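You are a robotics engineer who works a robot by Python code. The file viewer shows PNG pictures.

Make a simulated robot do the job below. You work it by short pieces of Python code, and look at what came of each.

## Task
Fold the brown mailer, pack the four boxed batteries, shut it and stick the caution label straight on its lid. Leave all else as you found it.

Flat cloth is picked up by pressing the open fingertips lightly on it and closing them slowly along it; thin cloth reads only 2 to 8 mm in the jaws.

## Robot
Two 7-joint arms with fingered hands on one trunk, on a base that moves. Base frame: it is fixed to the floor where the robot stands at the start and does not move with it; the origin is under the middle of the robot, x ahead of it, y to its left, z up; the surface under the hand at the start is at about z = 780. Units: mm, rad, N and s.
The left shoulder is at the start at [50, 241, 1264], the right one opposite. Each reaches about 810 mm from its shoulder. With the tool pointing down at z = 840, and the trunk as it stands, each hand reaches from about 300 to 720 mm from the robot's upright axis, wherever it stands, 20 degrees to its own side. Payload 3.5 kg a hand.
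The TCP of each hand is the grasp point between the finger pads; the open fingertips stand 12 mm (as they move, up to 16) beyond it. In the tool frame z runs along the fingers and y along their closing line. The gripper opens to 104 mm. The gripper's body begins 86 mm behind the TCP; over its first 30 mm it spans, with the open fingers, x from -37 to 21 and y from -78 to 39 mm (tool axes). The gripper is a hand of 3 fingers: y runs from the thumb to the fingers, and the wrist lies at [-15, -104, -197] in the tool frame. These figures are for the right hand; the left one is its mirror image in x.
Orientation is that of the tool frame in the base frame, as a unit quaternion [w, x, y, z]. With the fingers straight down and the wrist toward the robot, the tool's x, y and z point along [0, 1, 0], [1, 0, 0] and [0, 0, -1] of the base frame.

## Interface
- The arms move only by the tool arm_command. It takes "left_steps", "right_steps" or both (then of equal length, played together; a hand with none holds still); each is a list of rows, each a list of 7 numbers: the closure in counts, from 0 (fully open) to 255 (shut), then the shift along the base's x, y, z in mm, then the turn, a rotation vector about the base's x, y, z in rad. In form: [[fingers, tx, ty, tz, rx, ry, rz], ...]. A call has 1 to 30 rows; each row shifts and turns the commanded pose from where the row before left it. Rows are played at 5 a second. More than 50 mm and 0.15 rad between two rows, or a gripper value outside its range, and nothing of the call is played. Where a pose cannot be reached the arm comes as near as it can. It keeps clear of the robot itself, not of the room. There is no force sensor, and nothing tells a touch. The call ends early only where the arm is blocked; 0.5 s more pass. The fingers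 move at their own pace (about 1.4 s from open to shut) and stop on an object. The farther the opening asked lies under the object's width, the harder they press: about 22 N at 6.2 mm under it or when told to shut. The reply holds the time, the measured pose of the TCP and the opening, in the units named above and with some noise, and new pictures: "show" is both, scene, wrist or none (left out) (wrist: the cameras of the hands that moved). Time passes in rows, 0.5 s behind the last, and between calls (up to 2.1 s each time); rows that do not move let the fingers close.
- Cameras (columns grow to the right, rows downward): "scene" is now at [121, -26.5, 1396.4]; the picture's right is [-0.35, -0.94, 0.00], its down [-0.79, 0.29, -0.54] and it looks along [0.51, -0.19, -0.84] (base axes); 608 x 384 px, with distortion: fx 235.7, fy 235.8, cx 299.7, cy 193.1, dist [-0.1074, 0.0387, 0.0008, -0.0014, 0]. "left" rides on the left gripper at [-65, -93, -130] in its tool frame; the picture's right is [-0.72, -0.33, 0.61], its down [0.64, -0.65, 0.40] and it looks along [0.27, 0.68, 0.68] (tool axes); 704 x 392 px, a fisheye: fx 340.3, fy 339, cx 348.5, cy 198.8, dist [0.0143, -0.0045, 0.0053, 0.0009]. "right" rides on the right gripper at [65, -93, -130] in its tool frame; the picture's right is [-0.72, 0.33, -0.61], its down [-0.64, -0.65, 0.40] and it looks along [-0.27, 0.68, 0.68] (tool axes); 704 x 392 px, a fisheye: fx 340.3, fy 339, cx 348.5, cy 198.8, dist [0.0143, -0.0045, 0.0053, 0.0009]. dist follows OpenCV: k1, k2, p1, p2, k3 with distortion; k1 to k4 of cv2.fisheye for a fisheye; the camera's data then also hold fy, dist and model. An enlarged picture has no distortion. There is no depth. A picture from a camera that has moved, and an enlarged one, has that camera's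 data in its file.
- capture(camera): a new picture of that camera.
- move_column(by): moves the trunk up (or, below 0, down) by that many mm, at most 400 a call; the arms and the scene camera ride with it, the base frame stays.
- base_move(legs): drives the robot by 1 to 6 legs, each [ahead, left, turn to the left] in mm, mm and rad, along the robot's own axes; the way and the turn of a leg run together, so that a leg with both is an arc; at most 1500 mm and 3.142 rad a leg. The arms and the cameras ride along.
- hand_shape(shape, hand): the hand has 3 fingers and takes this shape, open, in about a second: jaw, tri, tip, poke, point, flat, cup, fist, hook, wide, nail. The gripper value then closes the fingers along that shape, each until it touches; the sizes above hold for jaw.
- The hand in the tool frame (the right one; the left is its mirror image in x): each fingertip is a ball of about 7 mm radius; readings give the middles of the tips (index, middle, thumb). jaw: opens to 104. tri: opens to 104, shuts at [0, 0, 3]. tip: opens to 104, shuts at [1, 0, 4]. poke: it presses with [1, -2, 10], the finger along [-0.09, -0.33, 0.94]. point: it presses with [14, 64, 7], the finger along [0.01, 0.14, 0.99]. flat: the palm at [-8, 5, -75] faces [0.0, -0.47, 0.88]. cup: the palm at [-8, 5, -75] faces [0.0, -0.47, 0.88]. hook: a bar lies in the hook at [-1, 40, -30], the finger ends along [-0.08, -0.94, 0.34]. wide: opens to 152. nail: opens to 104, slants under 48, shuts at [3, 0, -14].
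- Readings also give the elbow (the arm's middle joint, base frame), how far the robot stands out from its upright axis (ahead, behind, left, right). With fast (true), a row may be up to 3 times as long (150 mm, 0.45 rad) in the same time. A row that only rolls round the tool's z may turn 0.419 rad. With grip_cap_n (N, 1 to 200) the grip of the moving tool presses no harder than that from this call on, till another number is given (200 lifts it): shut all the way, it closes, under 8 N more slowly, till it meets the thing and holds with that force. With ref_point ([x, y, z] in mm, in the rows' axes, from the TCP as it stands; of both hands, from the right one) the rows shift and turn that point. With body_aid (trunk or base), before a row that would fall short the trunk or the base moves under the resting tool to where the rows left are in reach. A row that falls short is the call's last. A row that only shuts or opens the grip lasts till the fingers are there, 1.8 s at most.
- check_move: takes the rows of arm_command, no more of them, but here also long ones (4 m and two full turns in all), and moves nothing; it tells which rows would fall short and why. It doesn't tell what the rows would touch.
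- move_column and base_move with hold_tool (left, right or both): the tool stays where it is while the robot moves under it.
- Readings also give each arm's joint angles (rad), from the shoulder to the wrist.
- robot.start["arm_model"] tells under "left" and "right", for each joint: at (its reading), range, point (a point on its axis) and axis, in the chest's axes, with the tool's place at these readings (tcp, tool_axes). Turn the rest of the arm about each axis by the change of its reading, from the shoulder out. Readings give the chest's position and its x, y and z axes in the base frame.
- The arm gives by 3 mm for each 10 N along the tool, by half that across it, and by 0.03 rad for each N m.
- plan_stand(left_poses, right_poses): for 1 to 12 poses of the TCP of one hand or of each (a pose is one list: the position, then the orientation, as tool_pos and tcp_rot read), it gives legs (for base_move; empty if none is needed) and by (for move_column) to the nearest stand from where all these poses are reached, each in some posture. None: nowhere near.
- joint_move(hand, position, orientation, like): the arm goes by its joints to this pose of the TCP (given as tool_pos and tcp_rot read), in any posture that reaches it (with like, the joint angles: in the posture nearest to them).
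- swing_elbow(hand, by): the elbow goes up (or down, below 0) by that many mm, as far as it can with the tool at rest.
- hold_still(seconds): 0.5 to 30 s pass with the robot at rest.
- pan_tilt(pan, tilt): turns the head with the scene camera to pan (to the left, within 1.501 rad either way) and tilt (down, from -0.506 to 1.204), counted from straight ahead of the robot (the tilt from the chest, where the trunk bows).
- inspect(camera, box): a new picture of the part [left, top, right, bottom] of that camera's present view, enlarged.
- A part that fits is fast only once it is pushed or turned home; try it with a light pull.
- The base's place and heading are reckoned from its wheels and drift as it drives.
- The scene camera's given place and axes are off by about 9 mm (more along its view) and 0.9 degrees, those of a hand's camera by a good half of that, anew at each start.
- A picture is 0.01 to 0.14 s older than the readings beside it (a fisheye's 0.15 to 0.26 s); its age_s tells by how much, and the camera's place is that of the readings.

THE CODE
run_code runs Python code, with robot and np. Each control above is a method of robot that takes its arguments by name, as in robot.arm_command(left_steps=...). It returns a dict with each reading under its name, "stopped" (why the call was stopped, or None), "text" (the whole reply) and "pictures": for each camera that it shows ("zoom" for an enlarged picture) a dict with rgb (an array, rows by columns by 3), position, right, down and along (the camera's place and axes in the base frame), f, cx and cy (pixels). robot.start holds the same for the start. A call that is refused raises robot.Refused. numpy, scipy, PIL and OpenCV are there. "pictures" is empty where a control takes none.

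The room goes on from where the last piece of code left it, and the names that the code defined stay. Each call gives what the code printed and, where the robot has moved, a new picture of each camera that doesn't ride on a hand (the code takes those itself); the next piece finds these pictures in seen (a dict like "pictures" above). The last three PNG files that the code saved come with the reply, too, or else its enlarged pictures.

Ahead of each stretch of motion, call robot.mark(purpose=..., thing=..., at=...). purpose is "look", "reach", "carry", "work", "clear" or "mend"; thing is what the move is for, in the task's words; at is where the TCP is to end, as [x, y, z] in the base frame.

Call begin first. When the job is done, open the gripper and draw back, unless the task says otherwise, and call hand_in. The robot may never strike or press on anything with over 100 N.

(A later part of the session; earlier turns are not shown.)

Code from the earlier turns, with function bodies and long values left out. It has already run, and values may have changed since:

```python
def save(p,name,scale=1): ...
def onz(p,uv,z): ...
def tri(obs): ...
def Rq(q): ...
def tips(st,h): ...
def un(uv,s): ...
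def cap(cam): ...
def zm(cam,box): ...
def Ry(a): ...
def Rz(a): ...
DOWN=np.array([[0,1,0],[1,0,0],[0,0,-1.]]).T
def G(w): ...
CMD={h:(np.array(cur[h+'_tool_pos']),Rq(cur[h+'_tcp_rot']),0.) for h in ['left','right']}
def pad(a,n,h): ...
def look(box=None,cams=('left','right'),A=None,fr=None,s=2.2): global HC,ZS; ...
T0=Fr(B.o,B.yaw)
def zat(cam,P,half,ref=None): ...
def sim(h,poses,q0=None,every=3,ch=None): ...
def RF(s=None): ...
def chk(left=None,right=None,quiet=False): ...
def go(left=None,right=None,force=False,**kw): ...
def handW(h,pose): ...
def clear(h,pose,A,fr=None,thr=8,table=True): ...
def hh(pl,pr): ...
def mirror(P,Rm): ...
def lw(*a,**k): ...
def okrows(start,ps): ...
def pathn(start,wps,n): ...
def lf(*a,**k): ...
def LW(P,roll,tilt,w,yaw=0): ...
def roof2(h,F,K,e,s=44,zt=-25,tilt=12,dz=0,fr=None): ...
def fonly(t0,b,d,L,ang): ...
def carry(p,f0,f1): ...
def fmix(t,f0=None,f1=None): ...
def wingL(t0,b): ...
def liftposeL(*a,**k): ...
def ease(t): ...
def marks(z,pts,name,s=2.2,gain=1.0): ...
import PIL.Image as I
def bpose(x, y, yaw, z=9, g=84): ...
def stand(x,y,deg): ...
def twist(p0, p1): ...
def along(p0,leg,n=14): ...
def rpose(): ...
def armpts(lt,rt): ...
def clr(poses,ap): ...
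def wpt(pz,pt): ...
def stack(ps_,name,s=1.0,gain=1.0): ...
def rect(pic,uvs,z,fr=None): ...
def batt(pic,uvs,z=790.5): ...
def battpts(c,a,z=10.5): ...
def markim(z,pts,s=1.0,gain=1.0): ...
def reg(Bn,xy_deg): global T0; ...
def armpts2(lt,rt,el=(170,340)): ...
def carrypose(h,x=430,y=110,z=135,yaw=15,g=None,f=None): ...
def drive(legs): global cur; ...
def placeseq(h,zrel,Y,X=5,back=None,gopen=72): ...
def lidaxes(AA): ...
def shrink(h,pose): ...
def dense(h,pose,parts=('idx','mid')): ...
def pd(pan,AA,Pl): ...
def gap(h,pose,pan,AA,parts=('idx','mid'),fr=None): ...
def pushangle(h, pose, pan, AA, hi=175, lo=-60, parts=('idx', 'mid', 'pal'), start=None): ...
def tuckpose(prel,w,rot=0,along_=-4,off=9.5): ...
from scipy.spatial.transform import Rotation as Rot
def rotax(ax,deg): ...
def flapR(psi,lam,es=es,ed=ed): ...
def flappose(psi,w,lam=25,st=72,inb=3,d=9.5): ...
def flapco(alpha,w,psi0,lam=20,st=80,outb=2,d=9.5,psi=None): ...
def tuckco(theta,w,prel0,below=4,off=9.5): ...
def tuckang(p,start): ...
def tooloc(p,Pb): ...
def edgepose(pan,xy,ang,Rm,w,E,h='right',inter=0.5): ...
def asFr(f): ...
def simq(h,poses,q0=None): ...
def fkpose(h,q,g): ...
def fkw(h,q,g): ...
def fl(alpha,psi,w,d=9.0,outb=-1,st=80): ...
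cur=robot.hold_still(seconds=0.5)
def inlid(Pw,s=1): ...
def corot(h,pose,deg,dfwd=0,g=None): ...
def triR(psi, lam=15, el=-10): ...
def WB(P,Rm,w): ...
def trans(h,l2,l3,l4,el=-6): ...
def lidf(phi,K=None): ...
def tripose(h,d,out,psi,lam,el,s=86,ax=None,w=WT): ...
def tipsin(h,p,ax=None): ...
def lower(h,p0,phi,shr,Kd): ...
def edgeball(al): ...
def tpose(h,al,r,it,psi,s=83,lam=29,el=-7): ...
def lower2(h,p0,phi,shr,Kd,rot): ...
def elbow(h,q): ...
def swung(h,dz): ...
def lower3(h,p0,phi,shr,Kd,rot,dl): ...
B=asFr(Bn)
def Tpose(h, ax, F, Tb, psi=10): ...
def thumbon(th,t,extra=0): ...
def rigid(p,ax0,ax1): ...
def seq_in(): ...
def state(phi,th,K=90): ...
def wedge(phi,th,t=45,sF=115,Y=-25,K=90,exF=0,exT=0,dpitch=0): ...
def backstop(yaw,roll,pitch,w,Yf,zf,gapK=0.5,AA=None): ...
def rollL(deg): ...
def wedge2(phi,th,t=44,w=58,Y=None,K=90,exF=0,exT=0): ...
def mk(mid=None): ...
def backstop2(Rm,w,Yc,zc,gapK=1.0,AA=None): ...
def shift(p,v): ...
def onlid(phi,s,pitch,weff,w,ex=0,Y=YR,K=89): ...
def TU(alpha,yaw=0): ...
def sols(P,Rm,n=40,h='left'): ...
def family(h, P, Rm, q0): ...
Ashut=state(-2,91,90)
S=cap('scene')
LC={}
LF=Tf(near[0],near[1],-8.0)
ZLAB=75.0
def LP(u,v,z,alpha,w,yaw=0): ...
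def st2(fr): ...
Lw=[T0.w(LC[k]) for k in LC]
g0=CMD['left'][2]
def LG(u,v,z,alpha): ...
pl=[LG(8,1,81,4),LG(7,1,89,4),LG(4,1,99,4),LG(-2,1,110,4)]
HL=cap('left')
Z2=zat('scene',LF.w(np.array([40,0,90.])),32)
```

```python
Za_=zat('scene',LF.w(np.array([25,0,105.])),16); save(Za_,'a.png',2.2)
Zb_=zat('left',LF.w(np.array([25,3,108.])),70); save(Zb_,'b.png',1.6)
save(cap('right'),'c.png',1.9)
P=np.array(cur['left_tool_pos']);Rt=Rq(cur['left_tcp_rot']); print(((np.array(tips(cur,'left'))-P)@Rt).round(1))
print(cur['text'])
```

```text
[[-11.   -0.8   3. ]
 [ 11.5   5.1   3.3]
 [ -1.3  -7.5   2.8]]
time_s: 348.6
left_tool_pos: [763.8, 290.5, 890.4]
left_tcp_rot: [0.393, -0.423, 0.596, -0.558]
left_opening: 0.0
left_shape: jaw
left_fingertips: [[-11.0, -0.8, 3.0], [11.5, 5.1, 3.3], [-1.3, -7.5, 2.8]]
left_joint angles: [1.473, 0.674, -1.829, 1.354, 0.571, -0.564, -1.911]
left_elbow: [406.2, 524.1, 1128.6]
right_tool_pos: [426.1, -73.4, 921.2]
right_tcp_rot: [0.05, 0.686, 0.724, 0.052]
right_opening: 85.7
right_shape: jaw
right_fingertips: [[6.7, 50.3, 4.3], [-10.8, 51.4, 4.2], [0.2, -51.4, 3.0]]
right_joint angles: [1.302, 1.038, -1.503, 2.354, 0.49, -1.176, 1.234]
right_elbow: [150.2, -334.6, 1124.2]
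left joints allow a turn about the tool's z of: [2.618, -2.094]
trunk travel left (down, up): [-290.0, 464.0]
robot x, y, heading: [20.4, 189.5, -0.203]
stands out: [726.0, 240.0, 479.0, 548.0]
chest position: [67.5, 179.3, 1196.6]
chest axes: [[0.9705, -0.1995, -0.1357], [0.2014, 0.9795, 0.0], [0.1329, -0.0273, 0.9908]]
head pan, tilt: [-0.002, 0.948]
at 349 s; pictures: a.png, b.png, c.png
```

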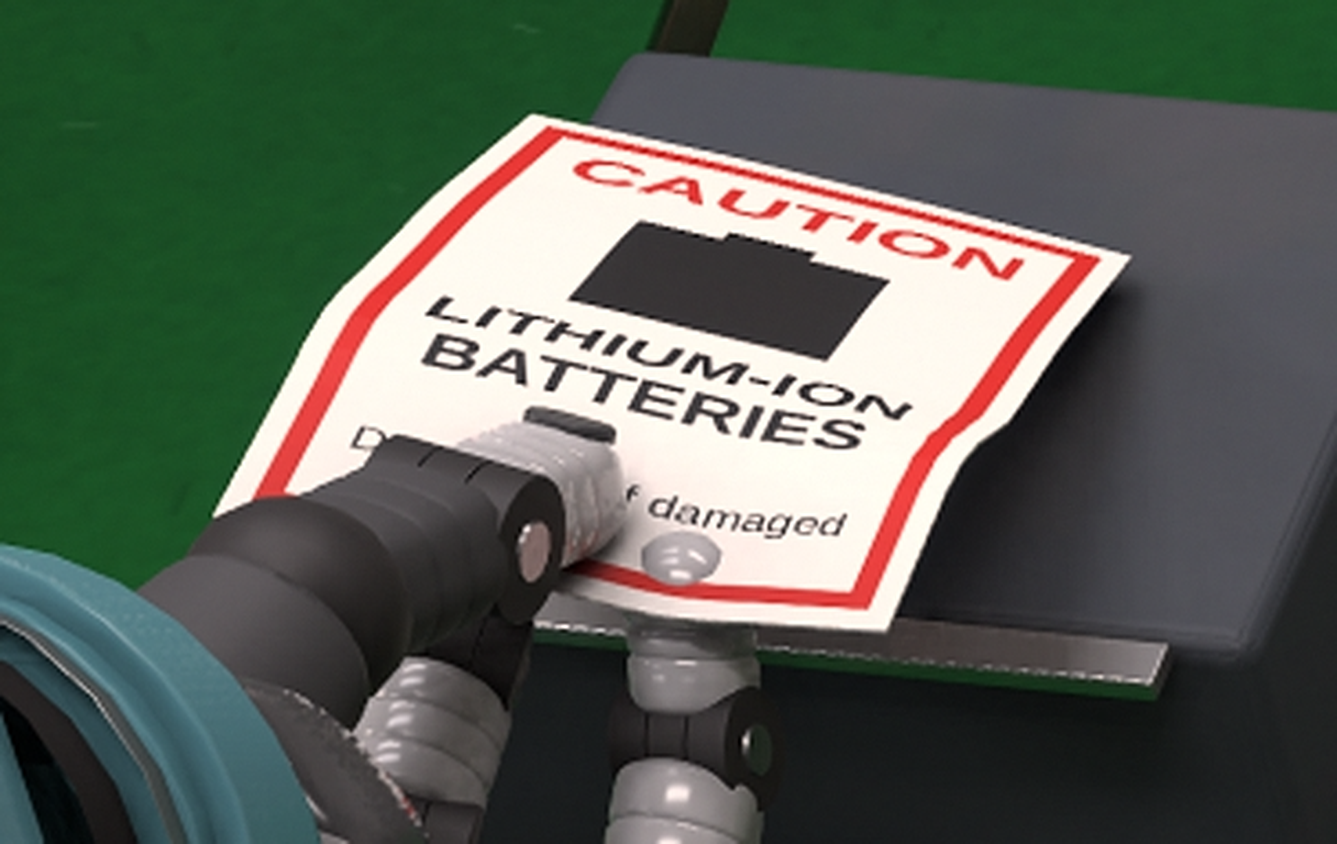

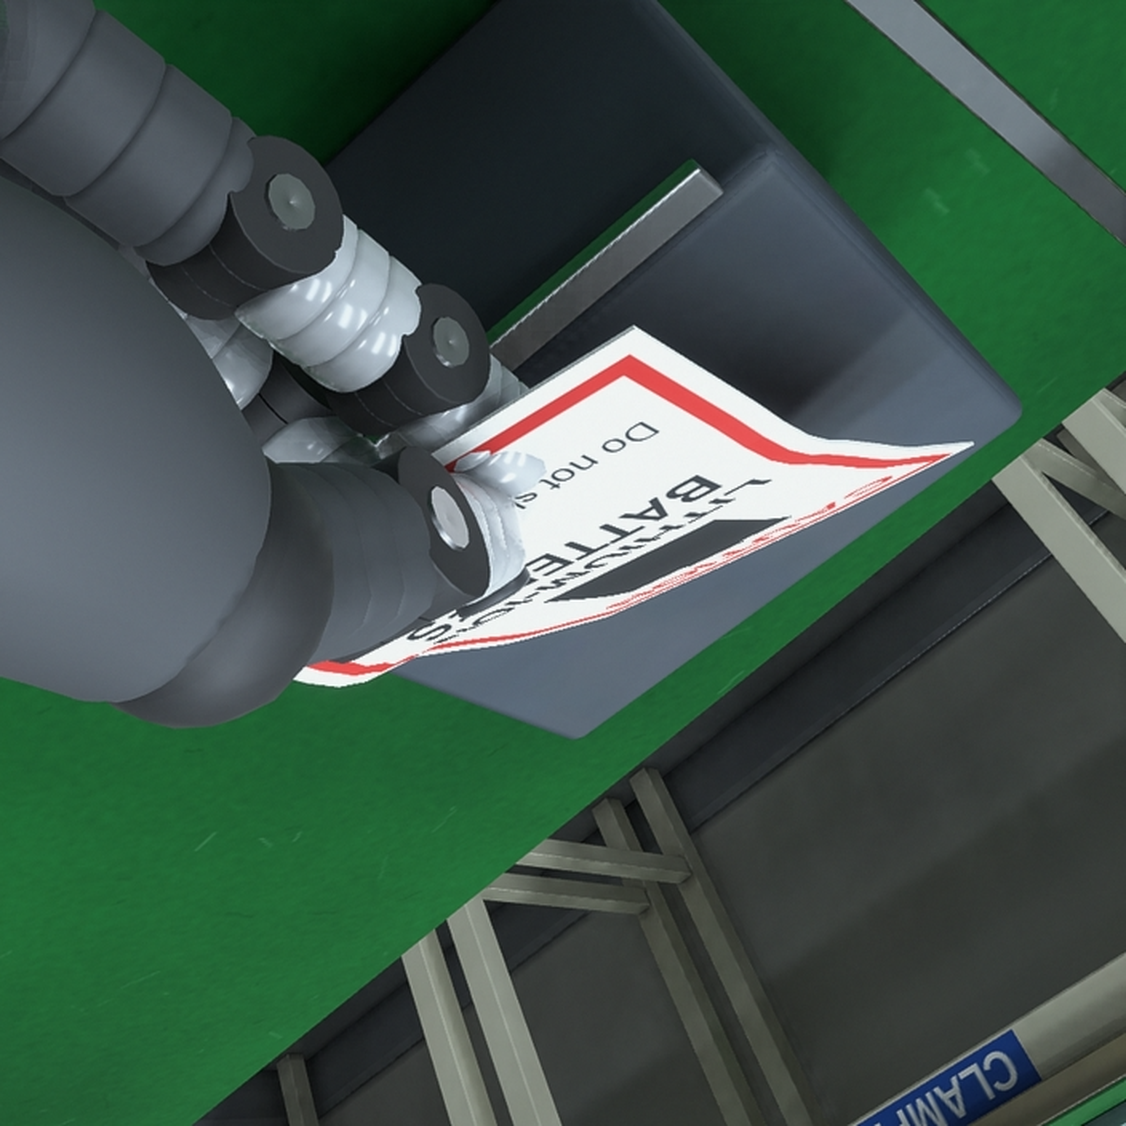

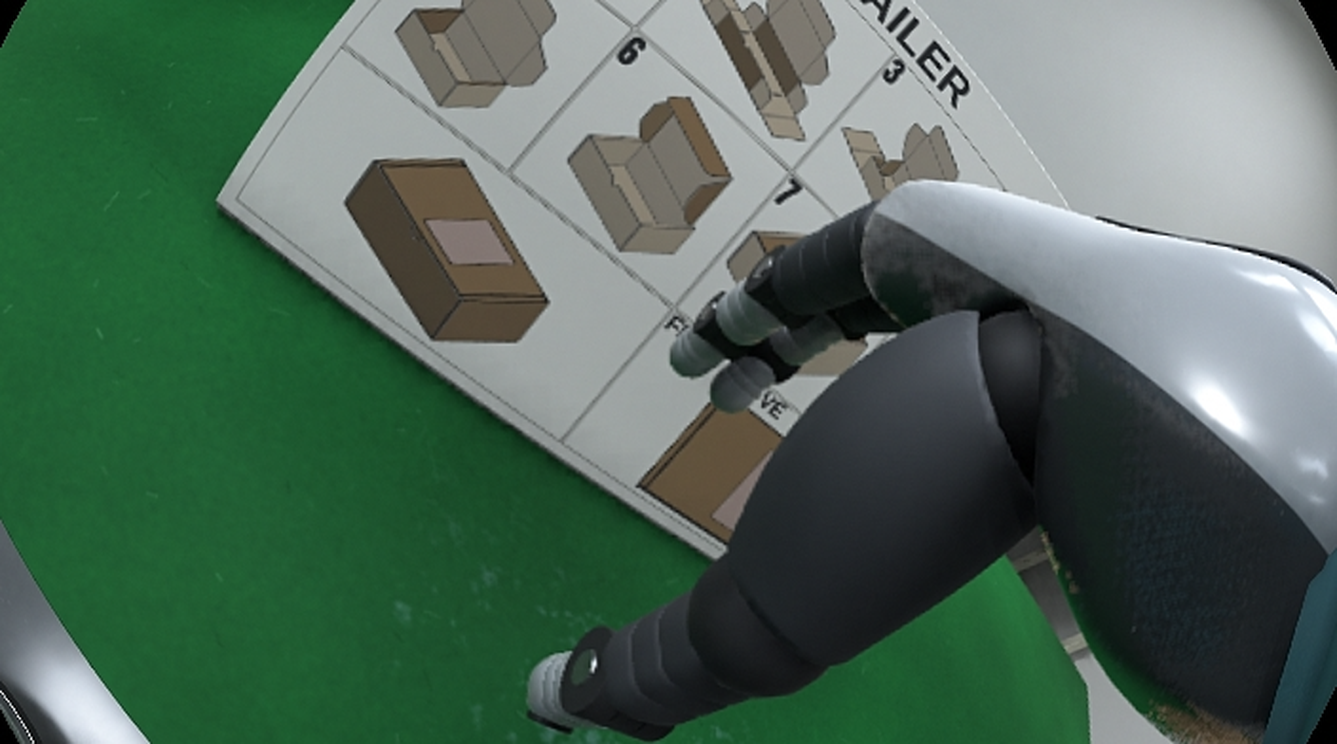

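```python
S4=cap('scene')
print('board top-left',[ (T0.l(x[0]).round(0),np.round(x[1],1)) for x in [tri([(S,np.array([256.,79.])),(S4,np.array([256.,98.]))])]])
f=RF()
pCL=(f.w([495,200,780+180]),f.R@TU(6,-3),255)
pL=CMD['left']
wps=[LG(-14,1,132,4),LG(-70,-2,165,4),pCL]
pl=pathn(pL,wps,9); print(len(pl),[LF.l(p[0]).round(0).tolist() for p in pl])
sim('left',pl)
robot.mark(purpose='carry',thing='caution label',at=[float(x) for x in pl[-1][0]])
go(pl,None,quiet=True); st2(f)
P=np.array(cur['left_tool_pos']);Rt=Rq(cur['left_tcp_rot']); print(((np.array(tips(cur,'left'))-P)@Rt).round(1))
Pc=P+Rt@np.array([0,15,45.])
Za_=zat('scene',Pc,36); save(Za_,'a.png',2.2)
Zb_=zat('left',Pc,85); save(Zb_,'b.png',1.6)
save(cap('right'),'c.png',1.9)
```

```text
board top-left [(array([222., 652., 256.]), array([0.8, 0.8]))]
9 [[-15.0, 1.0, 134.0], [-37.0, 2.0, 151.0], [-63.0, -0.0, 163.0], [-86.0, -8.0, 168.0], [-110.0, -17.0, 172.0], [-134.0, -28.0, 176.0], [-158.0, -41.0, 178.0], [-182.0, -57.0, 179.0], [-206.0, -76.0, 180.0]]
0 [ 1.52  0.74 -1.83  1.48  0.57 -0.64 -1.9 ] err 0.000 reach 467
3 [ 1.56  0.93 -1.81  1.89  0.49 -0.85 -1.81] err 0.000 reach 388
6 [ 1.53  0.99 -1.8   2.2   0.4  -1.12 -1.65] err 0.000 reach 314
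8 [ 1.5   0.93 -1.81  2.38  0.35 -1.36 -1.52] err 0.000 reach 269
left [495.4 200.5 960.9] err [0.4 0.5 0.9] rot [-0.2  0.   0.3] open 0.0 [ 1.52  0.93 -1.83  2.38  0.36 -1.35 -1.5 ]
   tips [[499.6, 209.1, 959.8], [497.6, 188.8, 955.5], [499.4, 201.0, 968.0]]
right [ 450.4 -175.6  921.3] err [-0.6  1.3  1.4] rot [-0.1  0.1 -0.2] open 85.7 [ 1.3   1.04 -1.5   2.35  0.49 -1.18  1.23]
   tips [[497.4, -156.3, 924.3], [502.9, -173.0, 924.6], [401.5, -188.2, 910.9]]
[[-8.8  0.7  3.9]
 [11.5  5.1  3.3]
 [-0.7 -7.5  3.2]]
at 351 s; pictures: scene, a.png, b.png, c.png
```

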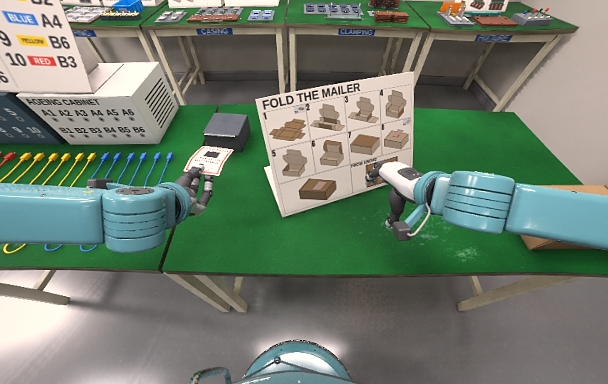

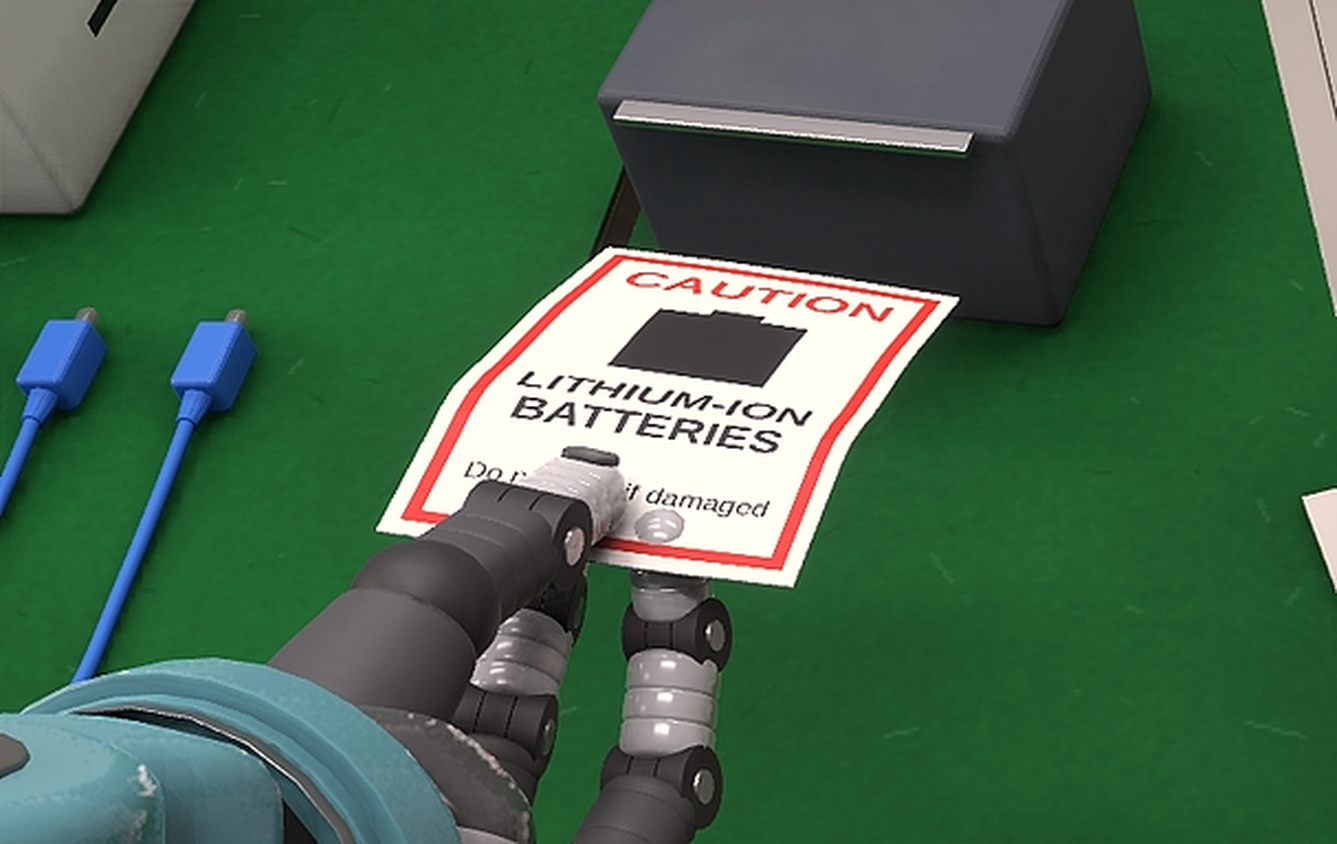

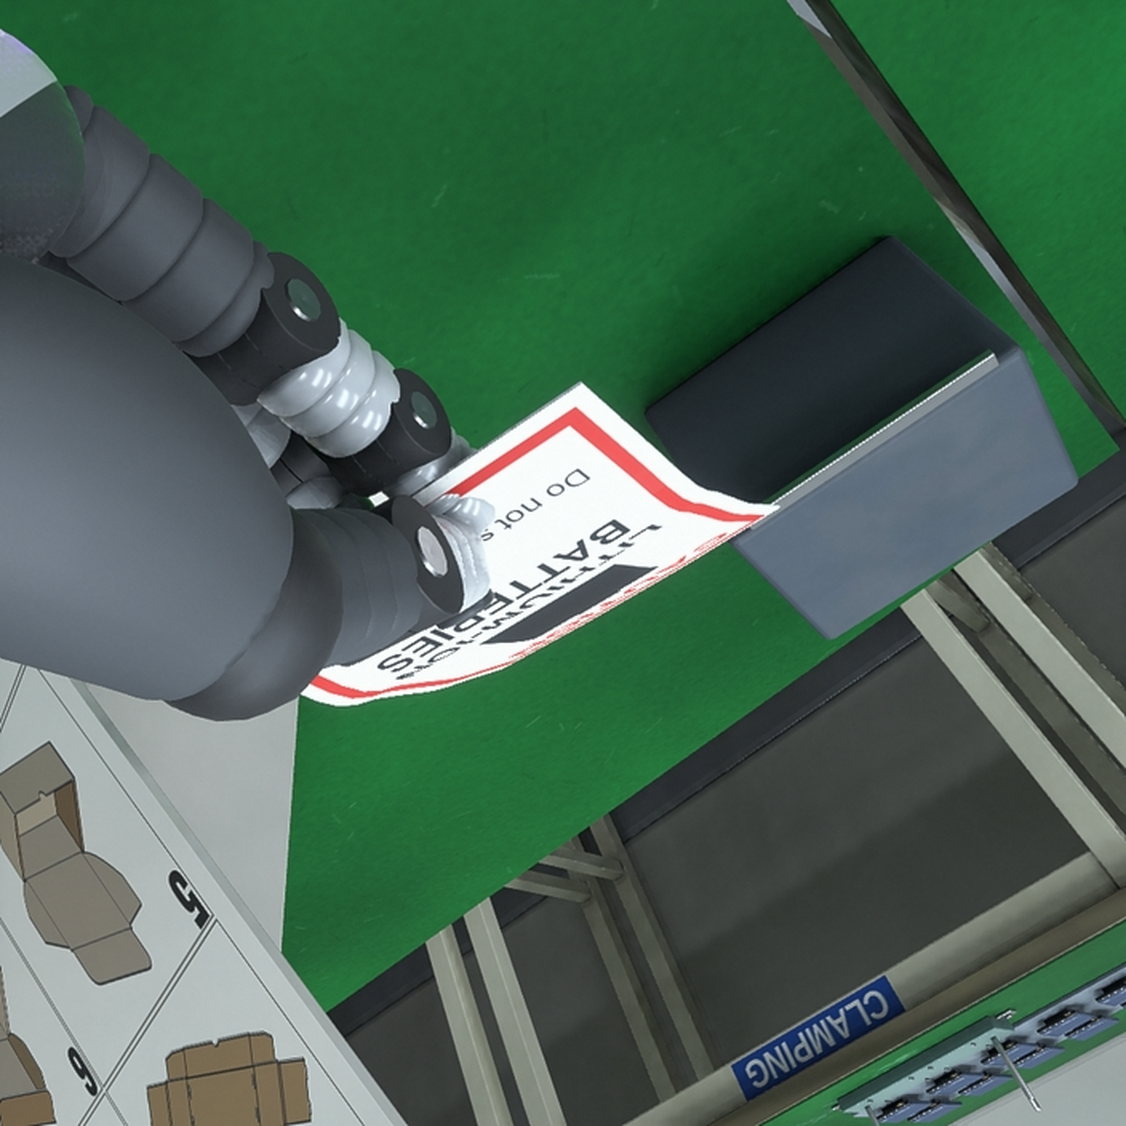

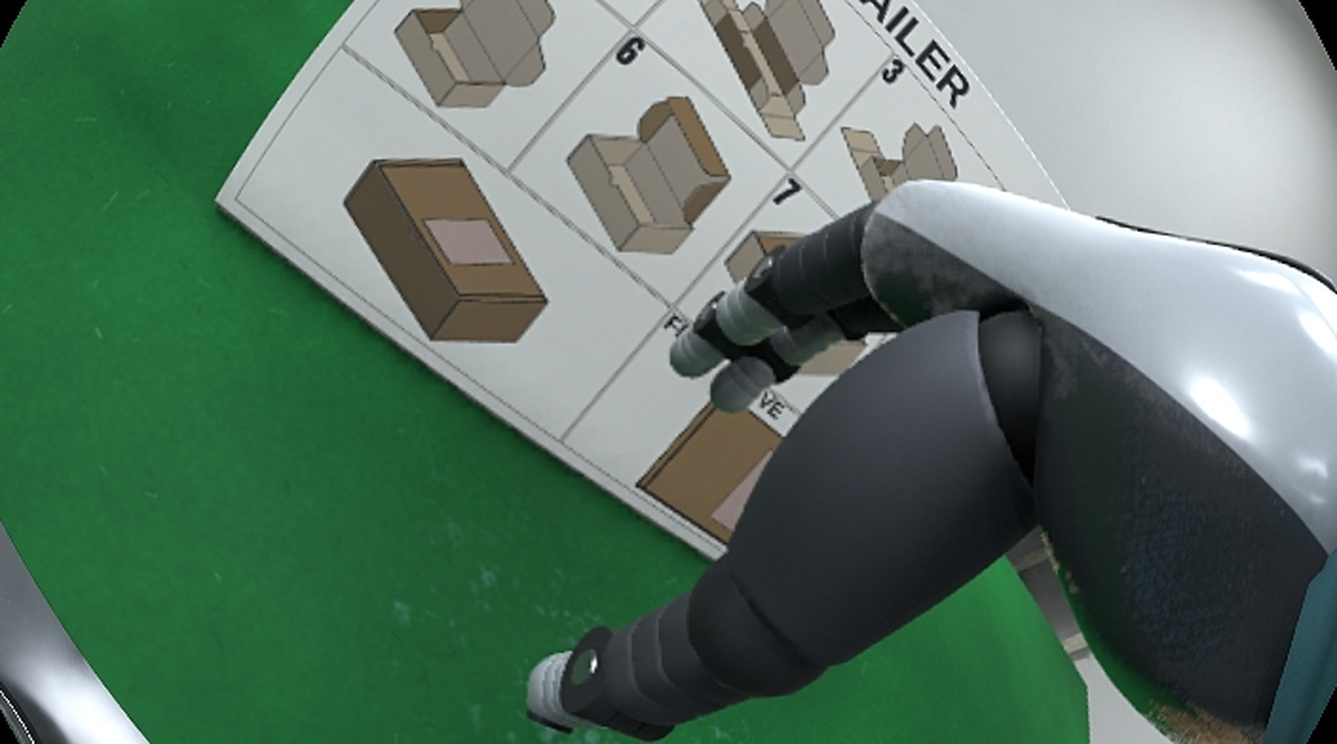

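```python
Rt=Rq(cur['left_tcp_rot']); P=np.array(cur['left_tool_pos'])
for k,a,b in [('farL',(608,247),(779,507)),('nearL',(376,529),(583,382))]:
    X,r_=tri([(Za_,un(a,2.2)),(Zb_,un(b,1.6))]); print(k,f.l(X).round(1),'tool',((X-P)@Rt).round(1),np.round(r_,1))
p0=rpose(); p1=(-505,470,0.0); p2=(-495,-310,1.0)
legs=[twist(p0,p1),twist(p1,p2)]; print(np.round(legs,3))
robot.mark(purpose='carry',thing='caution label',at=[float(x) for x in B.w(np.array([-35,-20,125.]))])
drive(legs); st2(B)
print(cur['left_fingertips'])
look([150,70,450,290],cams=('left','right'),A=Ashut,fr=B)
```

```text
farL [594.7 230.3 939.7] tool [-34.5  10.7  99.6] [0.7 0.7]
nearL [489.7 237.6 968.4] tool [-36.8  -6.8  -8.1] [0.5 0.5]
[[ -79.342  -91.768    0.005]
 [   3.193 -780.067    0.017]]
[-501.5 -319.3    1.2]
left [-40.3  73.  180.5] err [0. 0. 0.] rot [0. 0. 0.] open 0.0 [ 1.52  0.93 -1.83  2.38  0.36 -1.35 -1.5 ]
   tips [[-35.9, 79.5, 178.7], [-39.9, 61.7, 176.4], [-36.1, 72.8, 187.6]]
right [ -83.1 -305.   140.2] err [0. 0. 0.] rot [0. 0. 0.] open 85.7 [ 1.3   1.04 -1.5   2.35  0.49 -1.18  1.23]
   tips [[-36.2, -285.5, 143.2], [-30.6, -302.1, 143.4], [-131.9, -317.8, 129.8]]
[[-6.7, 1.3, 4.2], [11.3, 4.0, 1.3], [0.1, -7.5, 3.4]]
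at 356 s; pictures: scene, a.png, b.png, c.png
```

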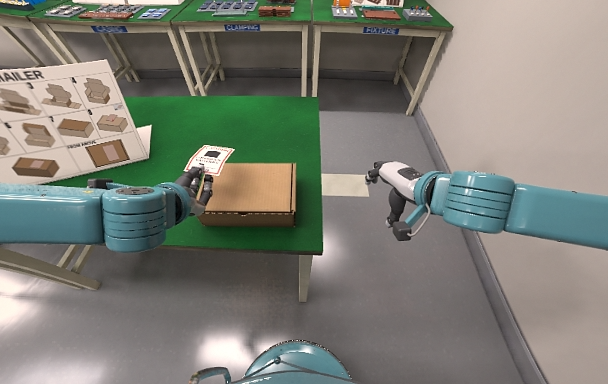

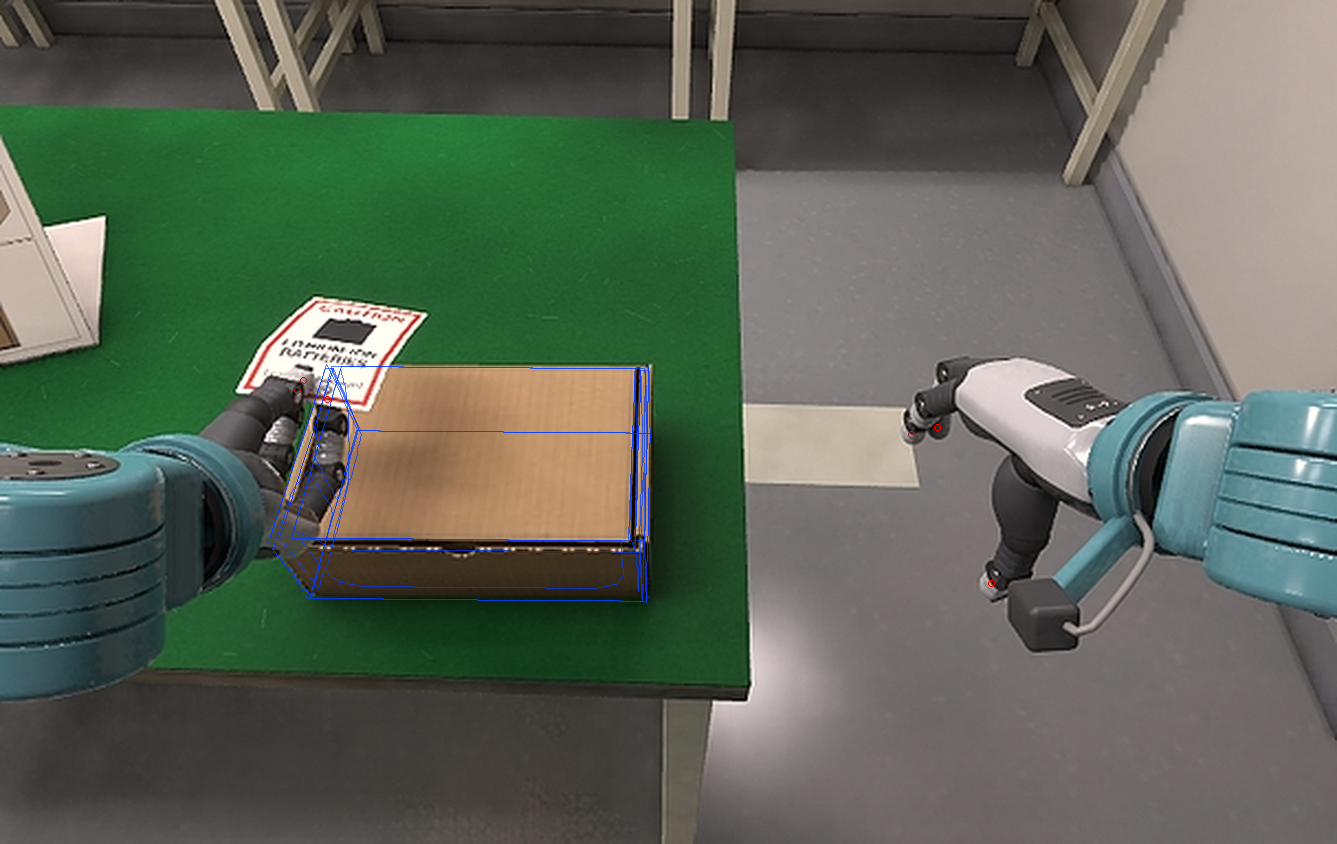

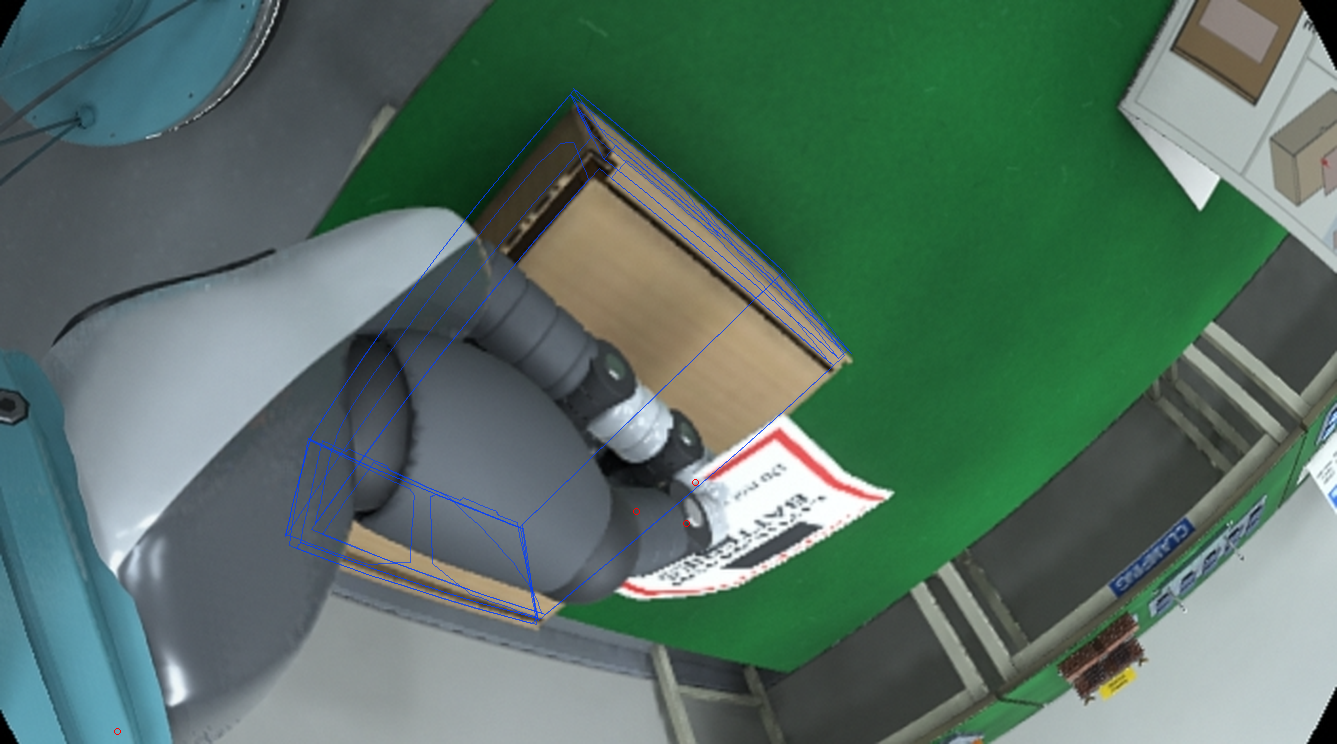

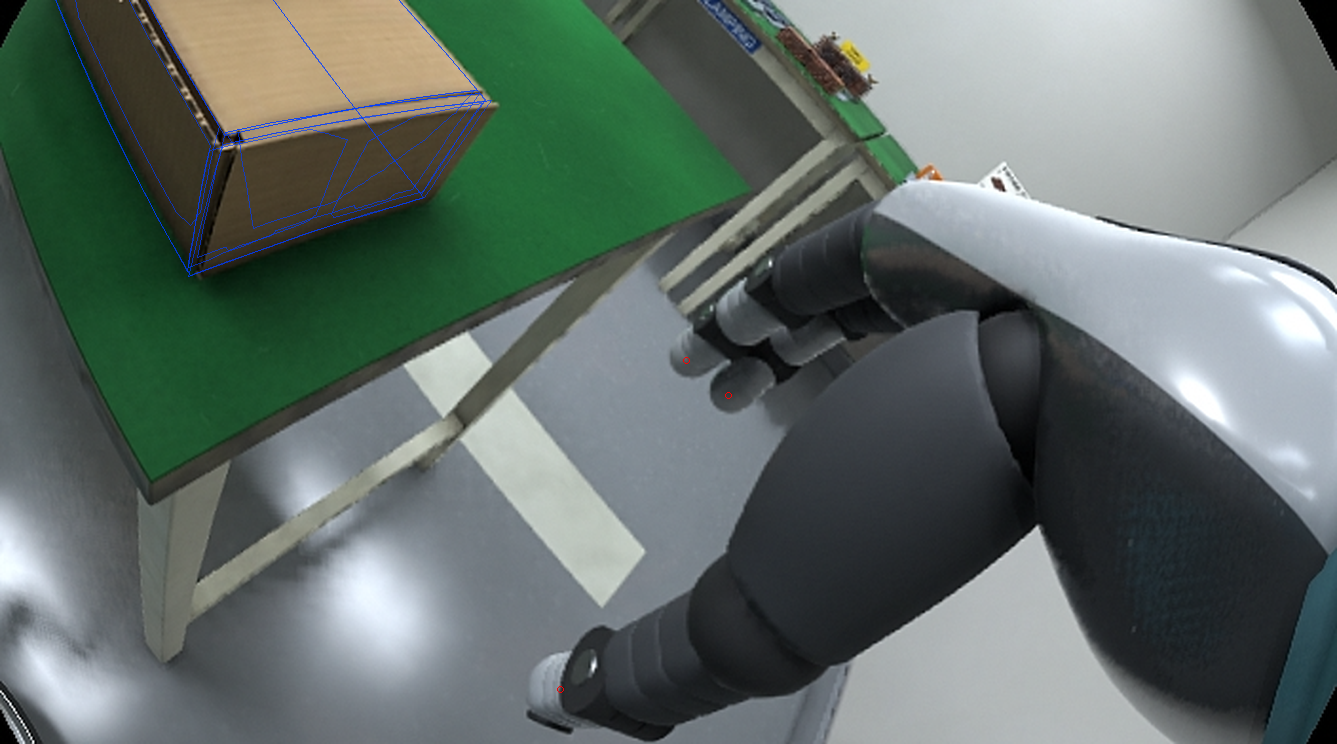

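```python
ZB=zm('scene',[195,150,305,232]); save(ZB,'a.png',2.2)
P=np.array(cur['left_tool_pos']);Rt=Rq(cur['left_tcp_rot']); Pc=P+Rt@np.array([0,15,45.])
Za_=zat('scene',Pc,24); save(Za_,'b.png',2.2)
Zr_=zm('right',[20,0,290,160]); save(Zr_,'c.png',1.7); print(Zr_['rgb'].shape,ZB['rgb'].shape)
```

```text
(704, 704, 3) (384, 608, 3)
at 356 s; pictures: a.png, b.png, c.png
```

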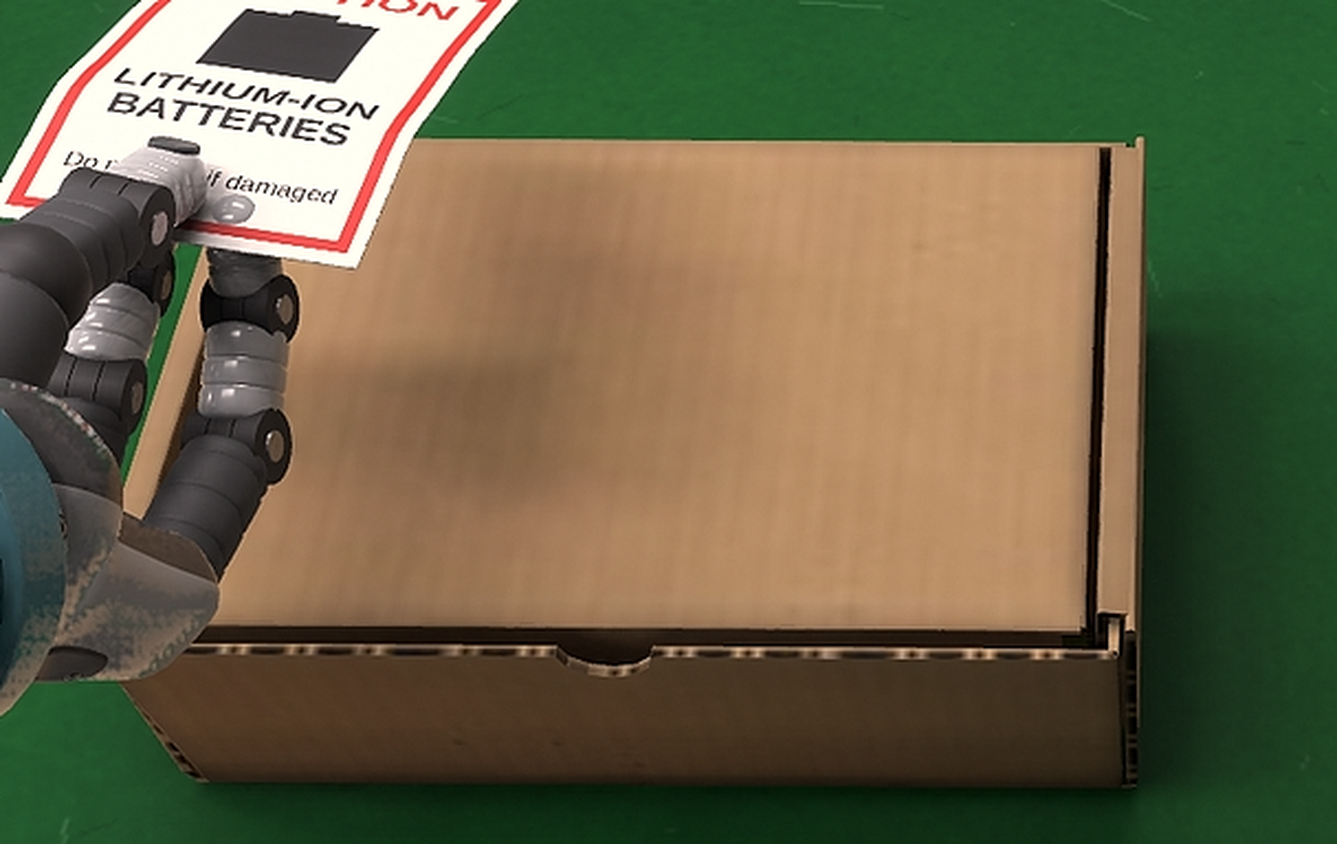

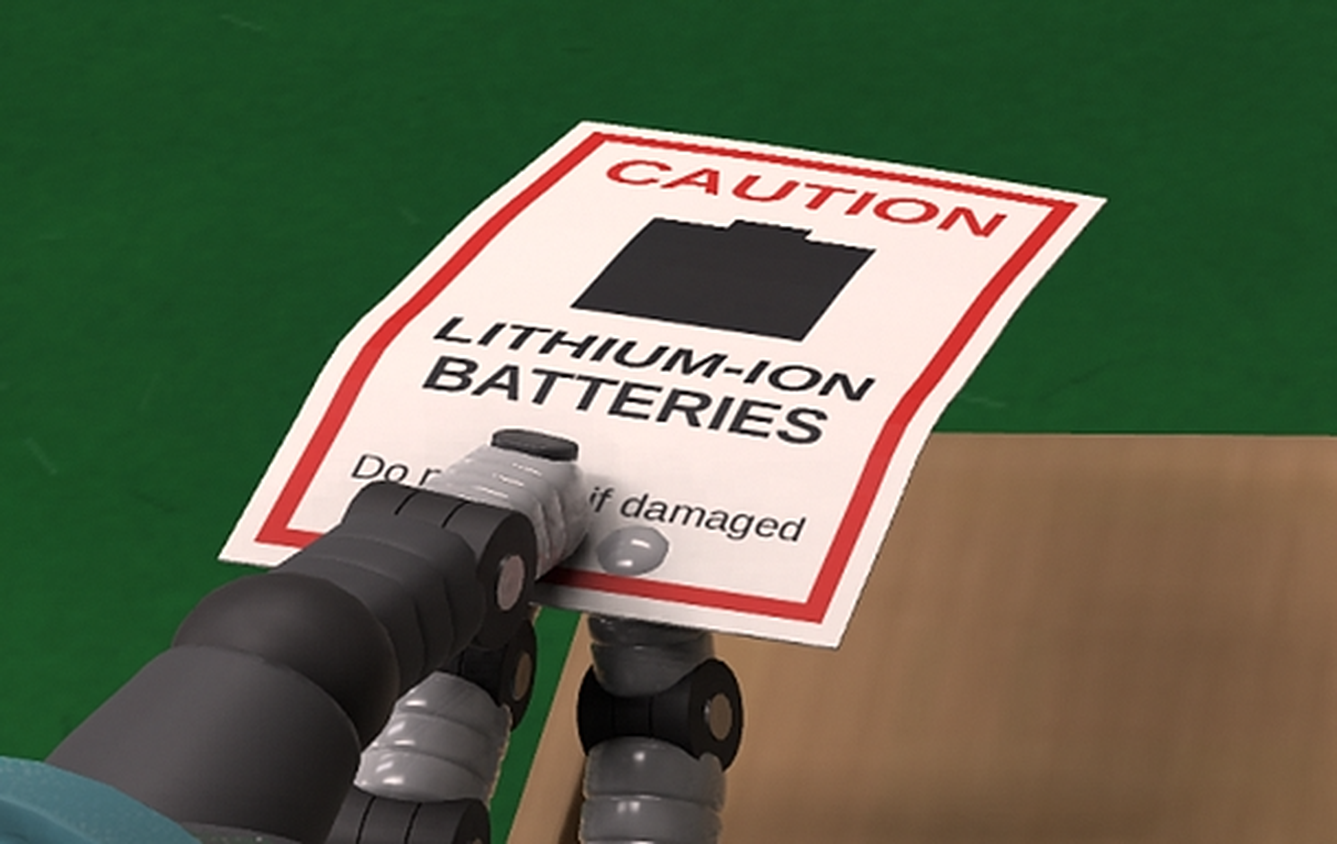

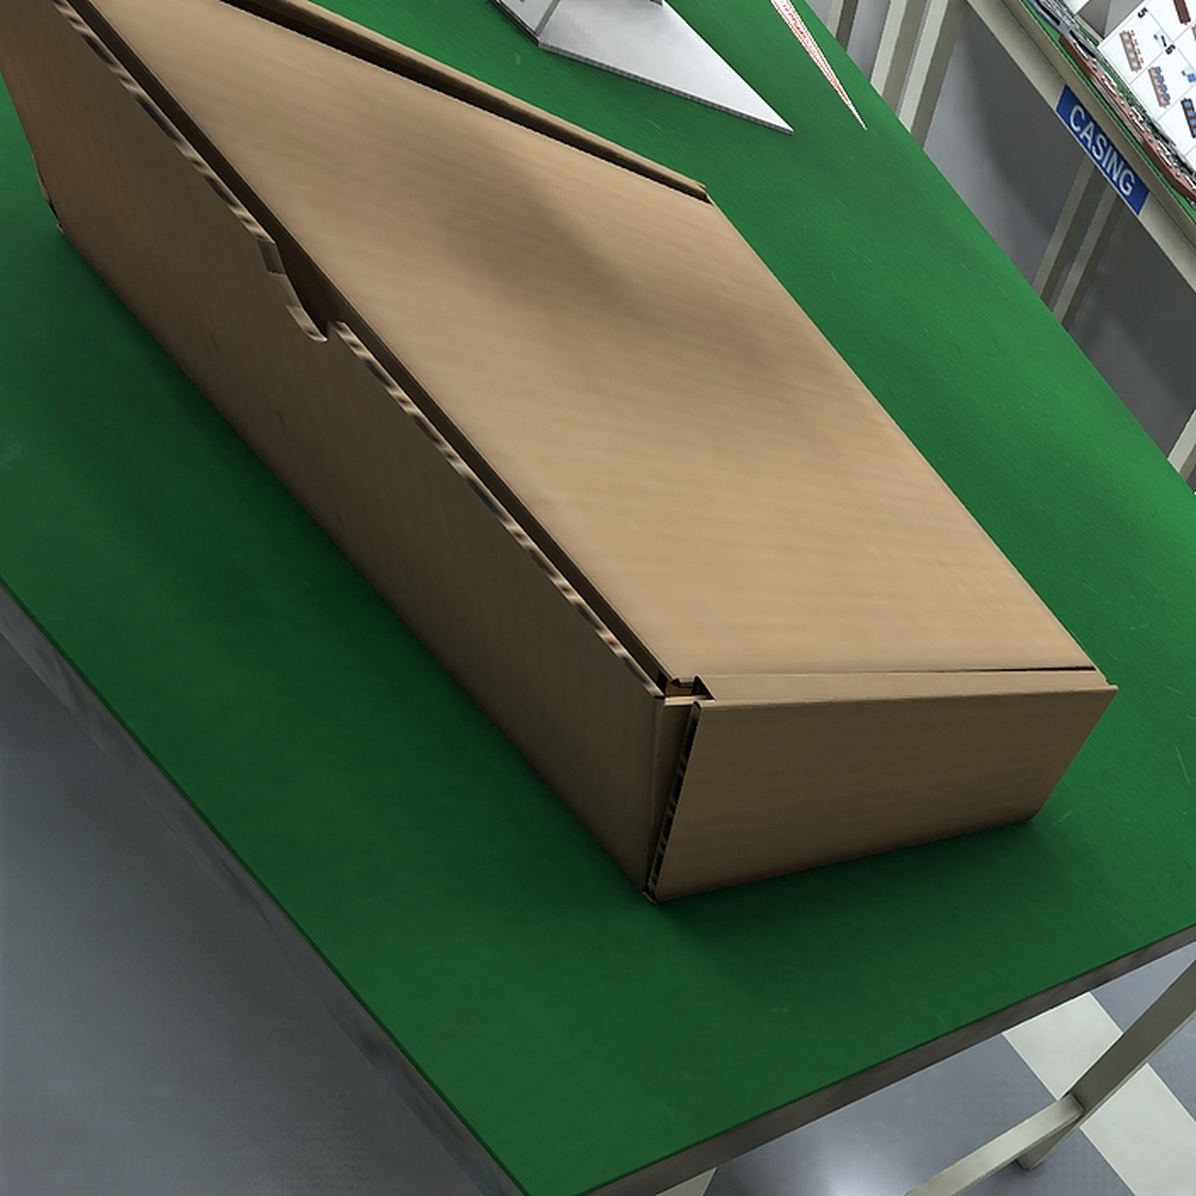

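```python
HLc=HC['left']
def T3(obs,nm):
    X,r_=tri([(p,un(uv,s)) for p,uv,s in obs]); print(nm,'B',B.l(X).round(1),'tool',((X-P)@Rt).round(1),np.round(r_,1)); return X
fR=T3([(Za_,(1106,199),2.2),(Zr_,(866,129),1.7)],'farR')
fL=T3([(Za_,(582,122),2.2),(HLc,(893,493),1.9)],'farL')
nL=T3([(Za_,(219,559),2.2),(HLc,(782,414),1.9)],'nearL')
print(np.linalg.norm(fR-fL),np.linalg.norm(fL-nL))
T3([(ZB,(1100,147),2.2),(Zr_,(1094,668),1.7)],'lid backR'); T3([(ZB,(1085,631),2.2),(Zr_,(675,680),1.7)],'lid frontR')
T3([(HLc,(829,371),1.9),(Zr_,(708,203),1.7)],'lid backL')
for nm,pic_,uv,s,z in [('backR',ZB,(1100,147),2.2,79),('back mid',ZB,(415,139),2.2,79),('frontR',ZB,(1085,631),2.2,74.5),('front mid',ZB,(215,625),2.2,74.5),('notchL',ZB,(555,650),2.2,77),('notchR',ZB,(652,651),2.2,77),('frontL left cam',HLc,(598,178),1.9,74.5),('backL left cam',HLc,(829,371),1.9,79)]:
    print(nm,B.l(onz(pic_,un(uv,s),780+z)).round(1))
```

```text
farR B [ 56.3  25.4 152.1] tool [ 43.   17.8 101.2] [0.2 0.2]
farL B [ 65.3 101.7 158.5] tool [-33.7  10.7 105.9] [0.7 0.7]
nearL B [-42.5 110.6 185.5] tool [-37.4  -4.6  -4.5] [0.8 0.8]
77.17748729666837 111.44597143402284
lid backR B [  80.4 -112.2   76.7] tool [179.1  89.8 139.7] [1. 1.]
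lid frontR B [ -72.  -112.3   74.5] tool [186.4 108.2 -11.5] [0.8 0.8]
lid backL B [ 76.4 107.8  79. ] tool [-40.5  88.6 125. ] [0.7 0.7]
backR [  77.1 -111.8   79. ]
back mid [78.2 73.5 79. ]
frontR [ -73.  -112.3   74.5]
front mid [-73.2  91.8  74.5]
notchL [-80.8  10.3  77. ]
notchR [-80.8 -12.2  77. ]
frontL left cam [-69.4 108.1  74.5]
backL left cam [ 77.4 107.7  79. ]
at 356 s; pictures: none, as the robot has not moved
```

```python
tfL,tfR,tnL=[(X-P)@Rt for X in (fL,fR,nL)]
ev=(tfL-tfR)/np.linalg.norm(tfL-tfR); eu=tfL-tnL; eu-=ev*(eu@ev); eu/=np.linalg.norm(eu); Ml=np.column_stack([eu,ev,np.cross(eu,ev)])  # label chord frame in tool
tfar=(tfL+tfR)/2; tnear=tnL-ev*38
print(Ml.round(3),tfar.round(1),tnear.round(1))
LIDC=np.array([3.0,-1.7]); LABC=LIDC+[0,-20]
def lidz(x): return 79-(78.5-x)*4.5/150
def Lfar(beta,x,y,z,yaw=0):   # hand pose from the far edge's middle
    Rm=Rz(yaw)@Ry(beta)@Ml.T
    return (B.w(np.array([x,y,z])-Rm@tfar),B.R@Rm,255)
def Lnear(beta,x,y,z,yaw=0):
    Rm=Rz(yaw)@Ry(beta)@Ml.T
    return (B.w(np.array([x,y,z])-Rm@tnear),B.R@Rm,255)
pH=Lfar(26,LABC[0]+56.5,LABC[1],lidz(60)+9)
pE=Lnear(41,LABC[0]+56.5-107.5,LABC[1],108)
for p in (pH,pE):
    Rm=B.R.T@p[1]; print(B.l(p[0]).round(1),'alpha %.1f'%np.degrees(np.arcsin(-Rm[2,2])),'near',(B.l(p[0])+Rm@tnear).round(1),clear('left',p,Ashut,B,thr=10))
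pl=pathn(CMD['left'],[shift(pH,[-4,25,22]),pH],6); sim('left',pl+[pE],every=2)
RP=Ry(-20)@Rz(88)@DOWN
def Rp(x,y,dz,w=34,Rm=None):
    Rm=RP if Rm is None else Rm
    p=WB([x,y,0],Rm,w); C,Rr,N=handW('right',p); Cl=B.l(C); k=[0,10,20]
    low_=min(Cl[i,2]-Rr[i]-lidz(Cl[i,0]) for i in k); mid=(Cl[0]+Cl[20])/2
    return WB([2*x-mid[0],2*y-mid[1],dz-low_+(lidz(x)-lidz(mid[0]))],Rm,w)
pW_=Rp(42,-105,32); pP=Rp(42,LABC[1],0)
pr=pathn(CMD['right'],[pW_],6); print(len(pl),len(pr)); sim('right',pr+[pP],every=3)
print('tips',B.l(handW('right',pP)[0])[[0,10,20]].round(1))
print(hh(pE,pP),hh(pH,pP),min(hh(a,b)[0] for a,b in zip(pad(list(pl),len(pr),'left'),pr)),[clear('right',p,Ashut,B,thr=15) for p in pr])
chk(pl+[Lnear(34,-48,LABC[1],122),pE],pr+[Rp(42,-60,25),pP])
```

```text
[[ 0.047 -0.994  0.1  ]
 [ 0.138 -0.092 -0.986]
 [ 0.989  0.06   0.133]] [  4.6  14.2 103.5] [ 0.4 -1.1 -6.8]
[-34.6 -22.  133.1] alpha 18.3 near [-40.7 -22.7 136.3] []
[-43.  -21.  103.4] alpha 33.3 near [-48.  -21.7 108. ] ['F+:mid1 5']
0 [ 1.53  0.85 -1.8   2.35  0.45 -1.4  -1.47] err 0.000 reach 276
2 [ 1.52  0.7  -1.75  2.27  0.59 -1.47 -1.4 ] err 0.000 reach 299
4 [ 1.49  0.58 -1.72  2.15  0.66 -1.48 -1.36] err 0.000 reach 326
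6 [ 1.47  0.51 -1.69  1.96  0.94 -1.41 -1.5 ] err 0.001 reach 370
6 9
0 [ 1.33  0.97 -1.52  2.28  0.52 -1.1   1.1 ] err 0.000 reach 296
3 [ 1.45  0.76 -1.61  2.01  0.71 -0.86  0.65] err 0.000 reach 360
6 [ 1.6   0.5  -1.76  1.65  1.14 -0.6   0.02] err 0.000 reach 436
9 [ 1.54  0.01 -1.79  1.03  1.62 -0.57 -0.66] err 0.000 reach 533
tips [[ 40.2   2.8  84.8]
 [ 56.2   2.2  90.4]
 [ 43.8 -46.2  87.3]]
(44, 'thb1', 'palmA0') (25, 'thb0', 'palmA0') 55 [[], [], [], [], [], [], [], [], []]
11 rows: ['every row is in reach']
at 356 s; pictures: scene
```

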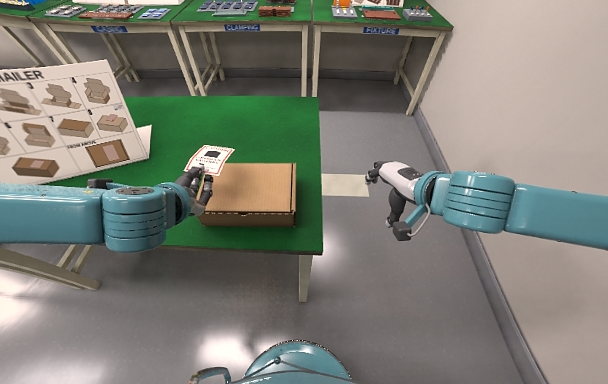

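```python
pl=pathn(CMD['left'],[shift(pH,[-4,25,22]),pH],9)
robot.mark(purpose='carry',thing='caution label',at=[float(x) for x in pH[0]])
go(pl,pr,quiet=True); st2(B); print(cur['left_fingertips'])
def tgtpts(): return [B.w(np.array([LABC[0]+a*56.5,LABC[1]+b*38,lidz(LABC[0]+a*56.5)])) for a in (1,-1) for b in (1,-1)]
def look3():
    global Z3,ZL3,ZR3
    c=B.w(np.array([15,-20,85.]))
    Z3=zat('scene',c,32); ZL3=zat('left',B.w(np.array([35,0,90.])),85); ZR3=zat('right',B.w(np.array([15,-20,95.])),130)
    I.fromarray(markim(Z3,tgtpts(),2.2)).save('a.png'); I.fromarray(markim(ZL3,tgtpts(),1.6)).save('b.png'); I.fromarray(markim(ZR3,tgtpts(),1.6)).save('c.png')
look3()
```

```text
left [-32.6 -22.  132.7] err [ 2.  -0.  -0.4] rot [0.1 0.1 0.2] open 0.0 [ 1.46  0.52 -1.73  2.1   0.63 -1.48 -1.35]
   tips [[-29.6, -15.2, 129.7], [-31.6, -33.5, 129.3], [-27.1, -21.2, 138.7]]
right [  44.4 -103.5  121.9] err [ 0.7  1.1 -0.2] rot [0.1 0.  0. ] open 33.2 [ 1.58  0.3  -1.73  1.33  1.57 -0.62 -0.64]
   tips [[41.1, -79.5, 116.8], [57.0, -80.1, 122.6], [44.9, -127.8, 118.4]]
[[-6.7, 1.3, 4.2], [11.3, 4.0, 1.3], [0.1, -7.5, 3.4]]
at 359 s; pictures: scene, a.png, b.png, c.png
```

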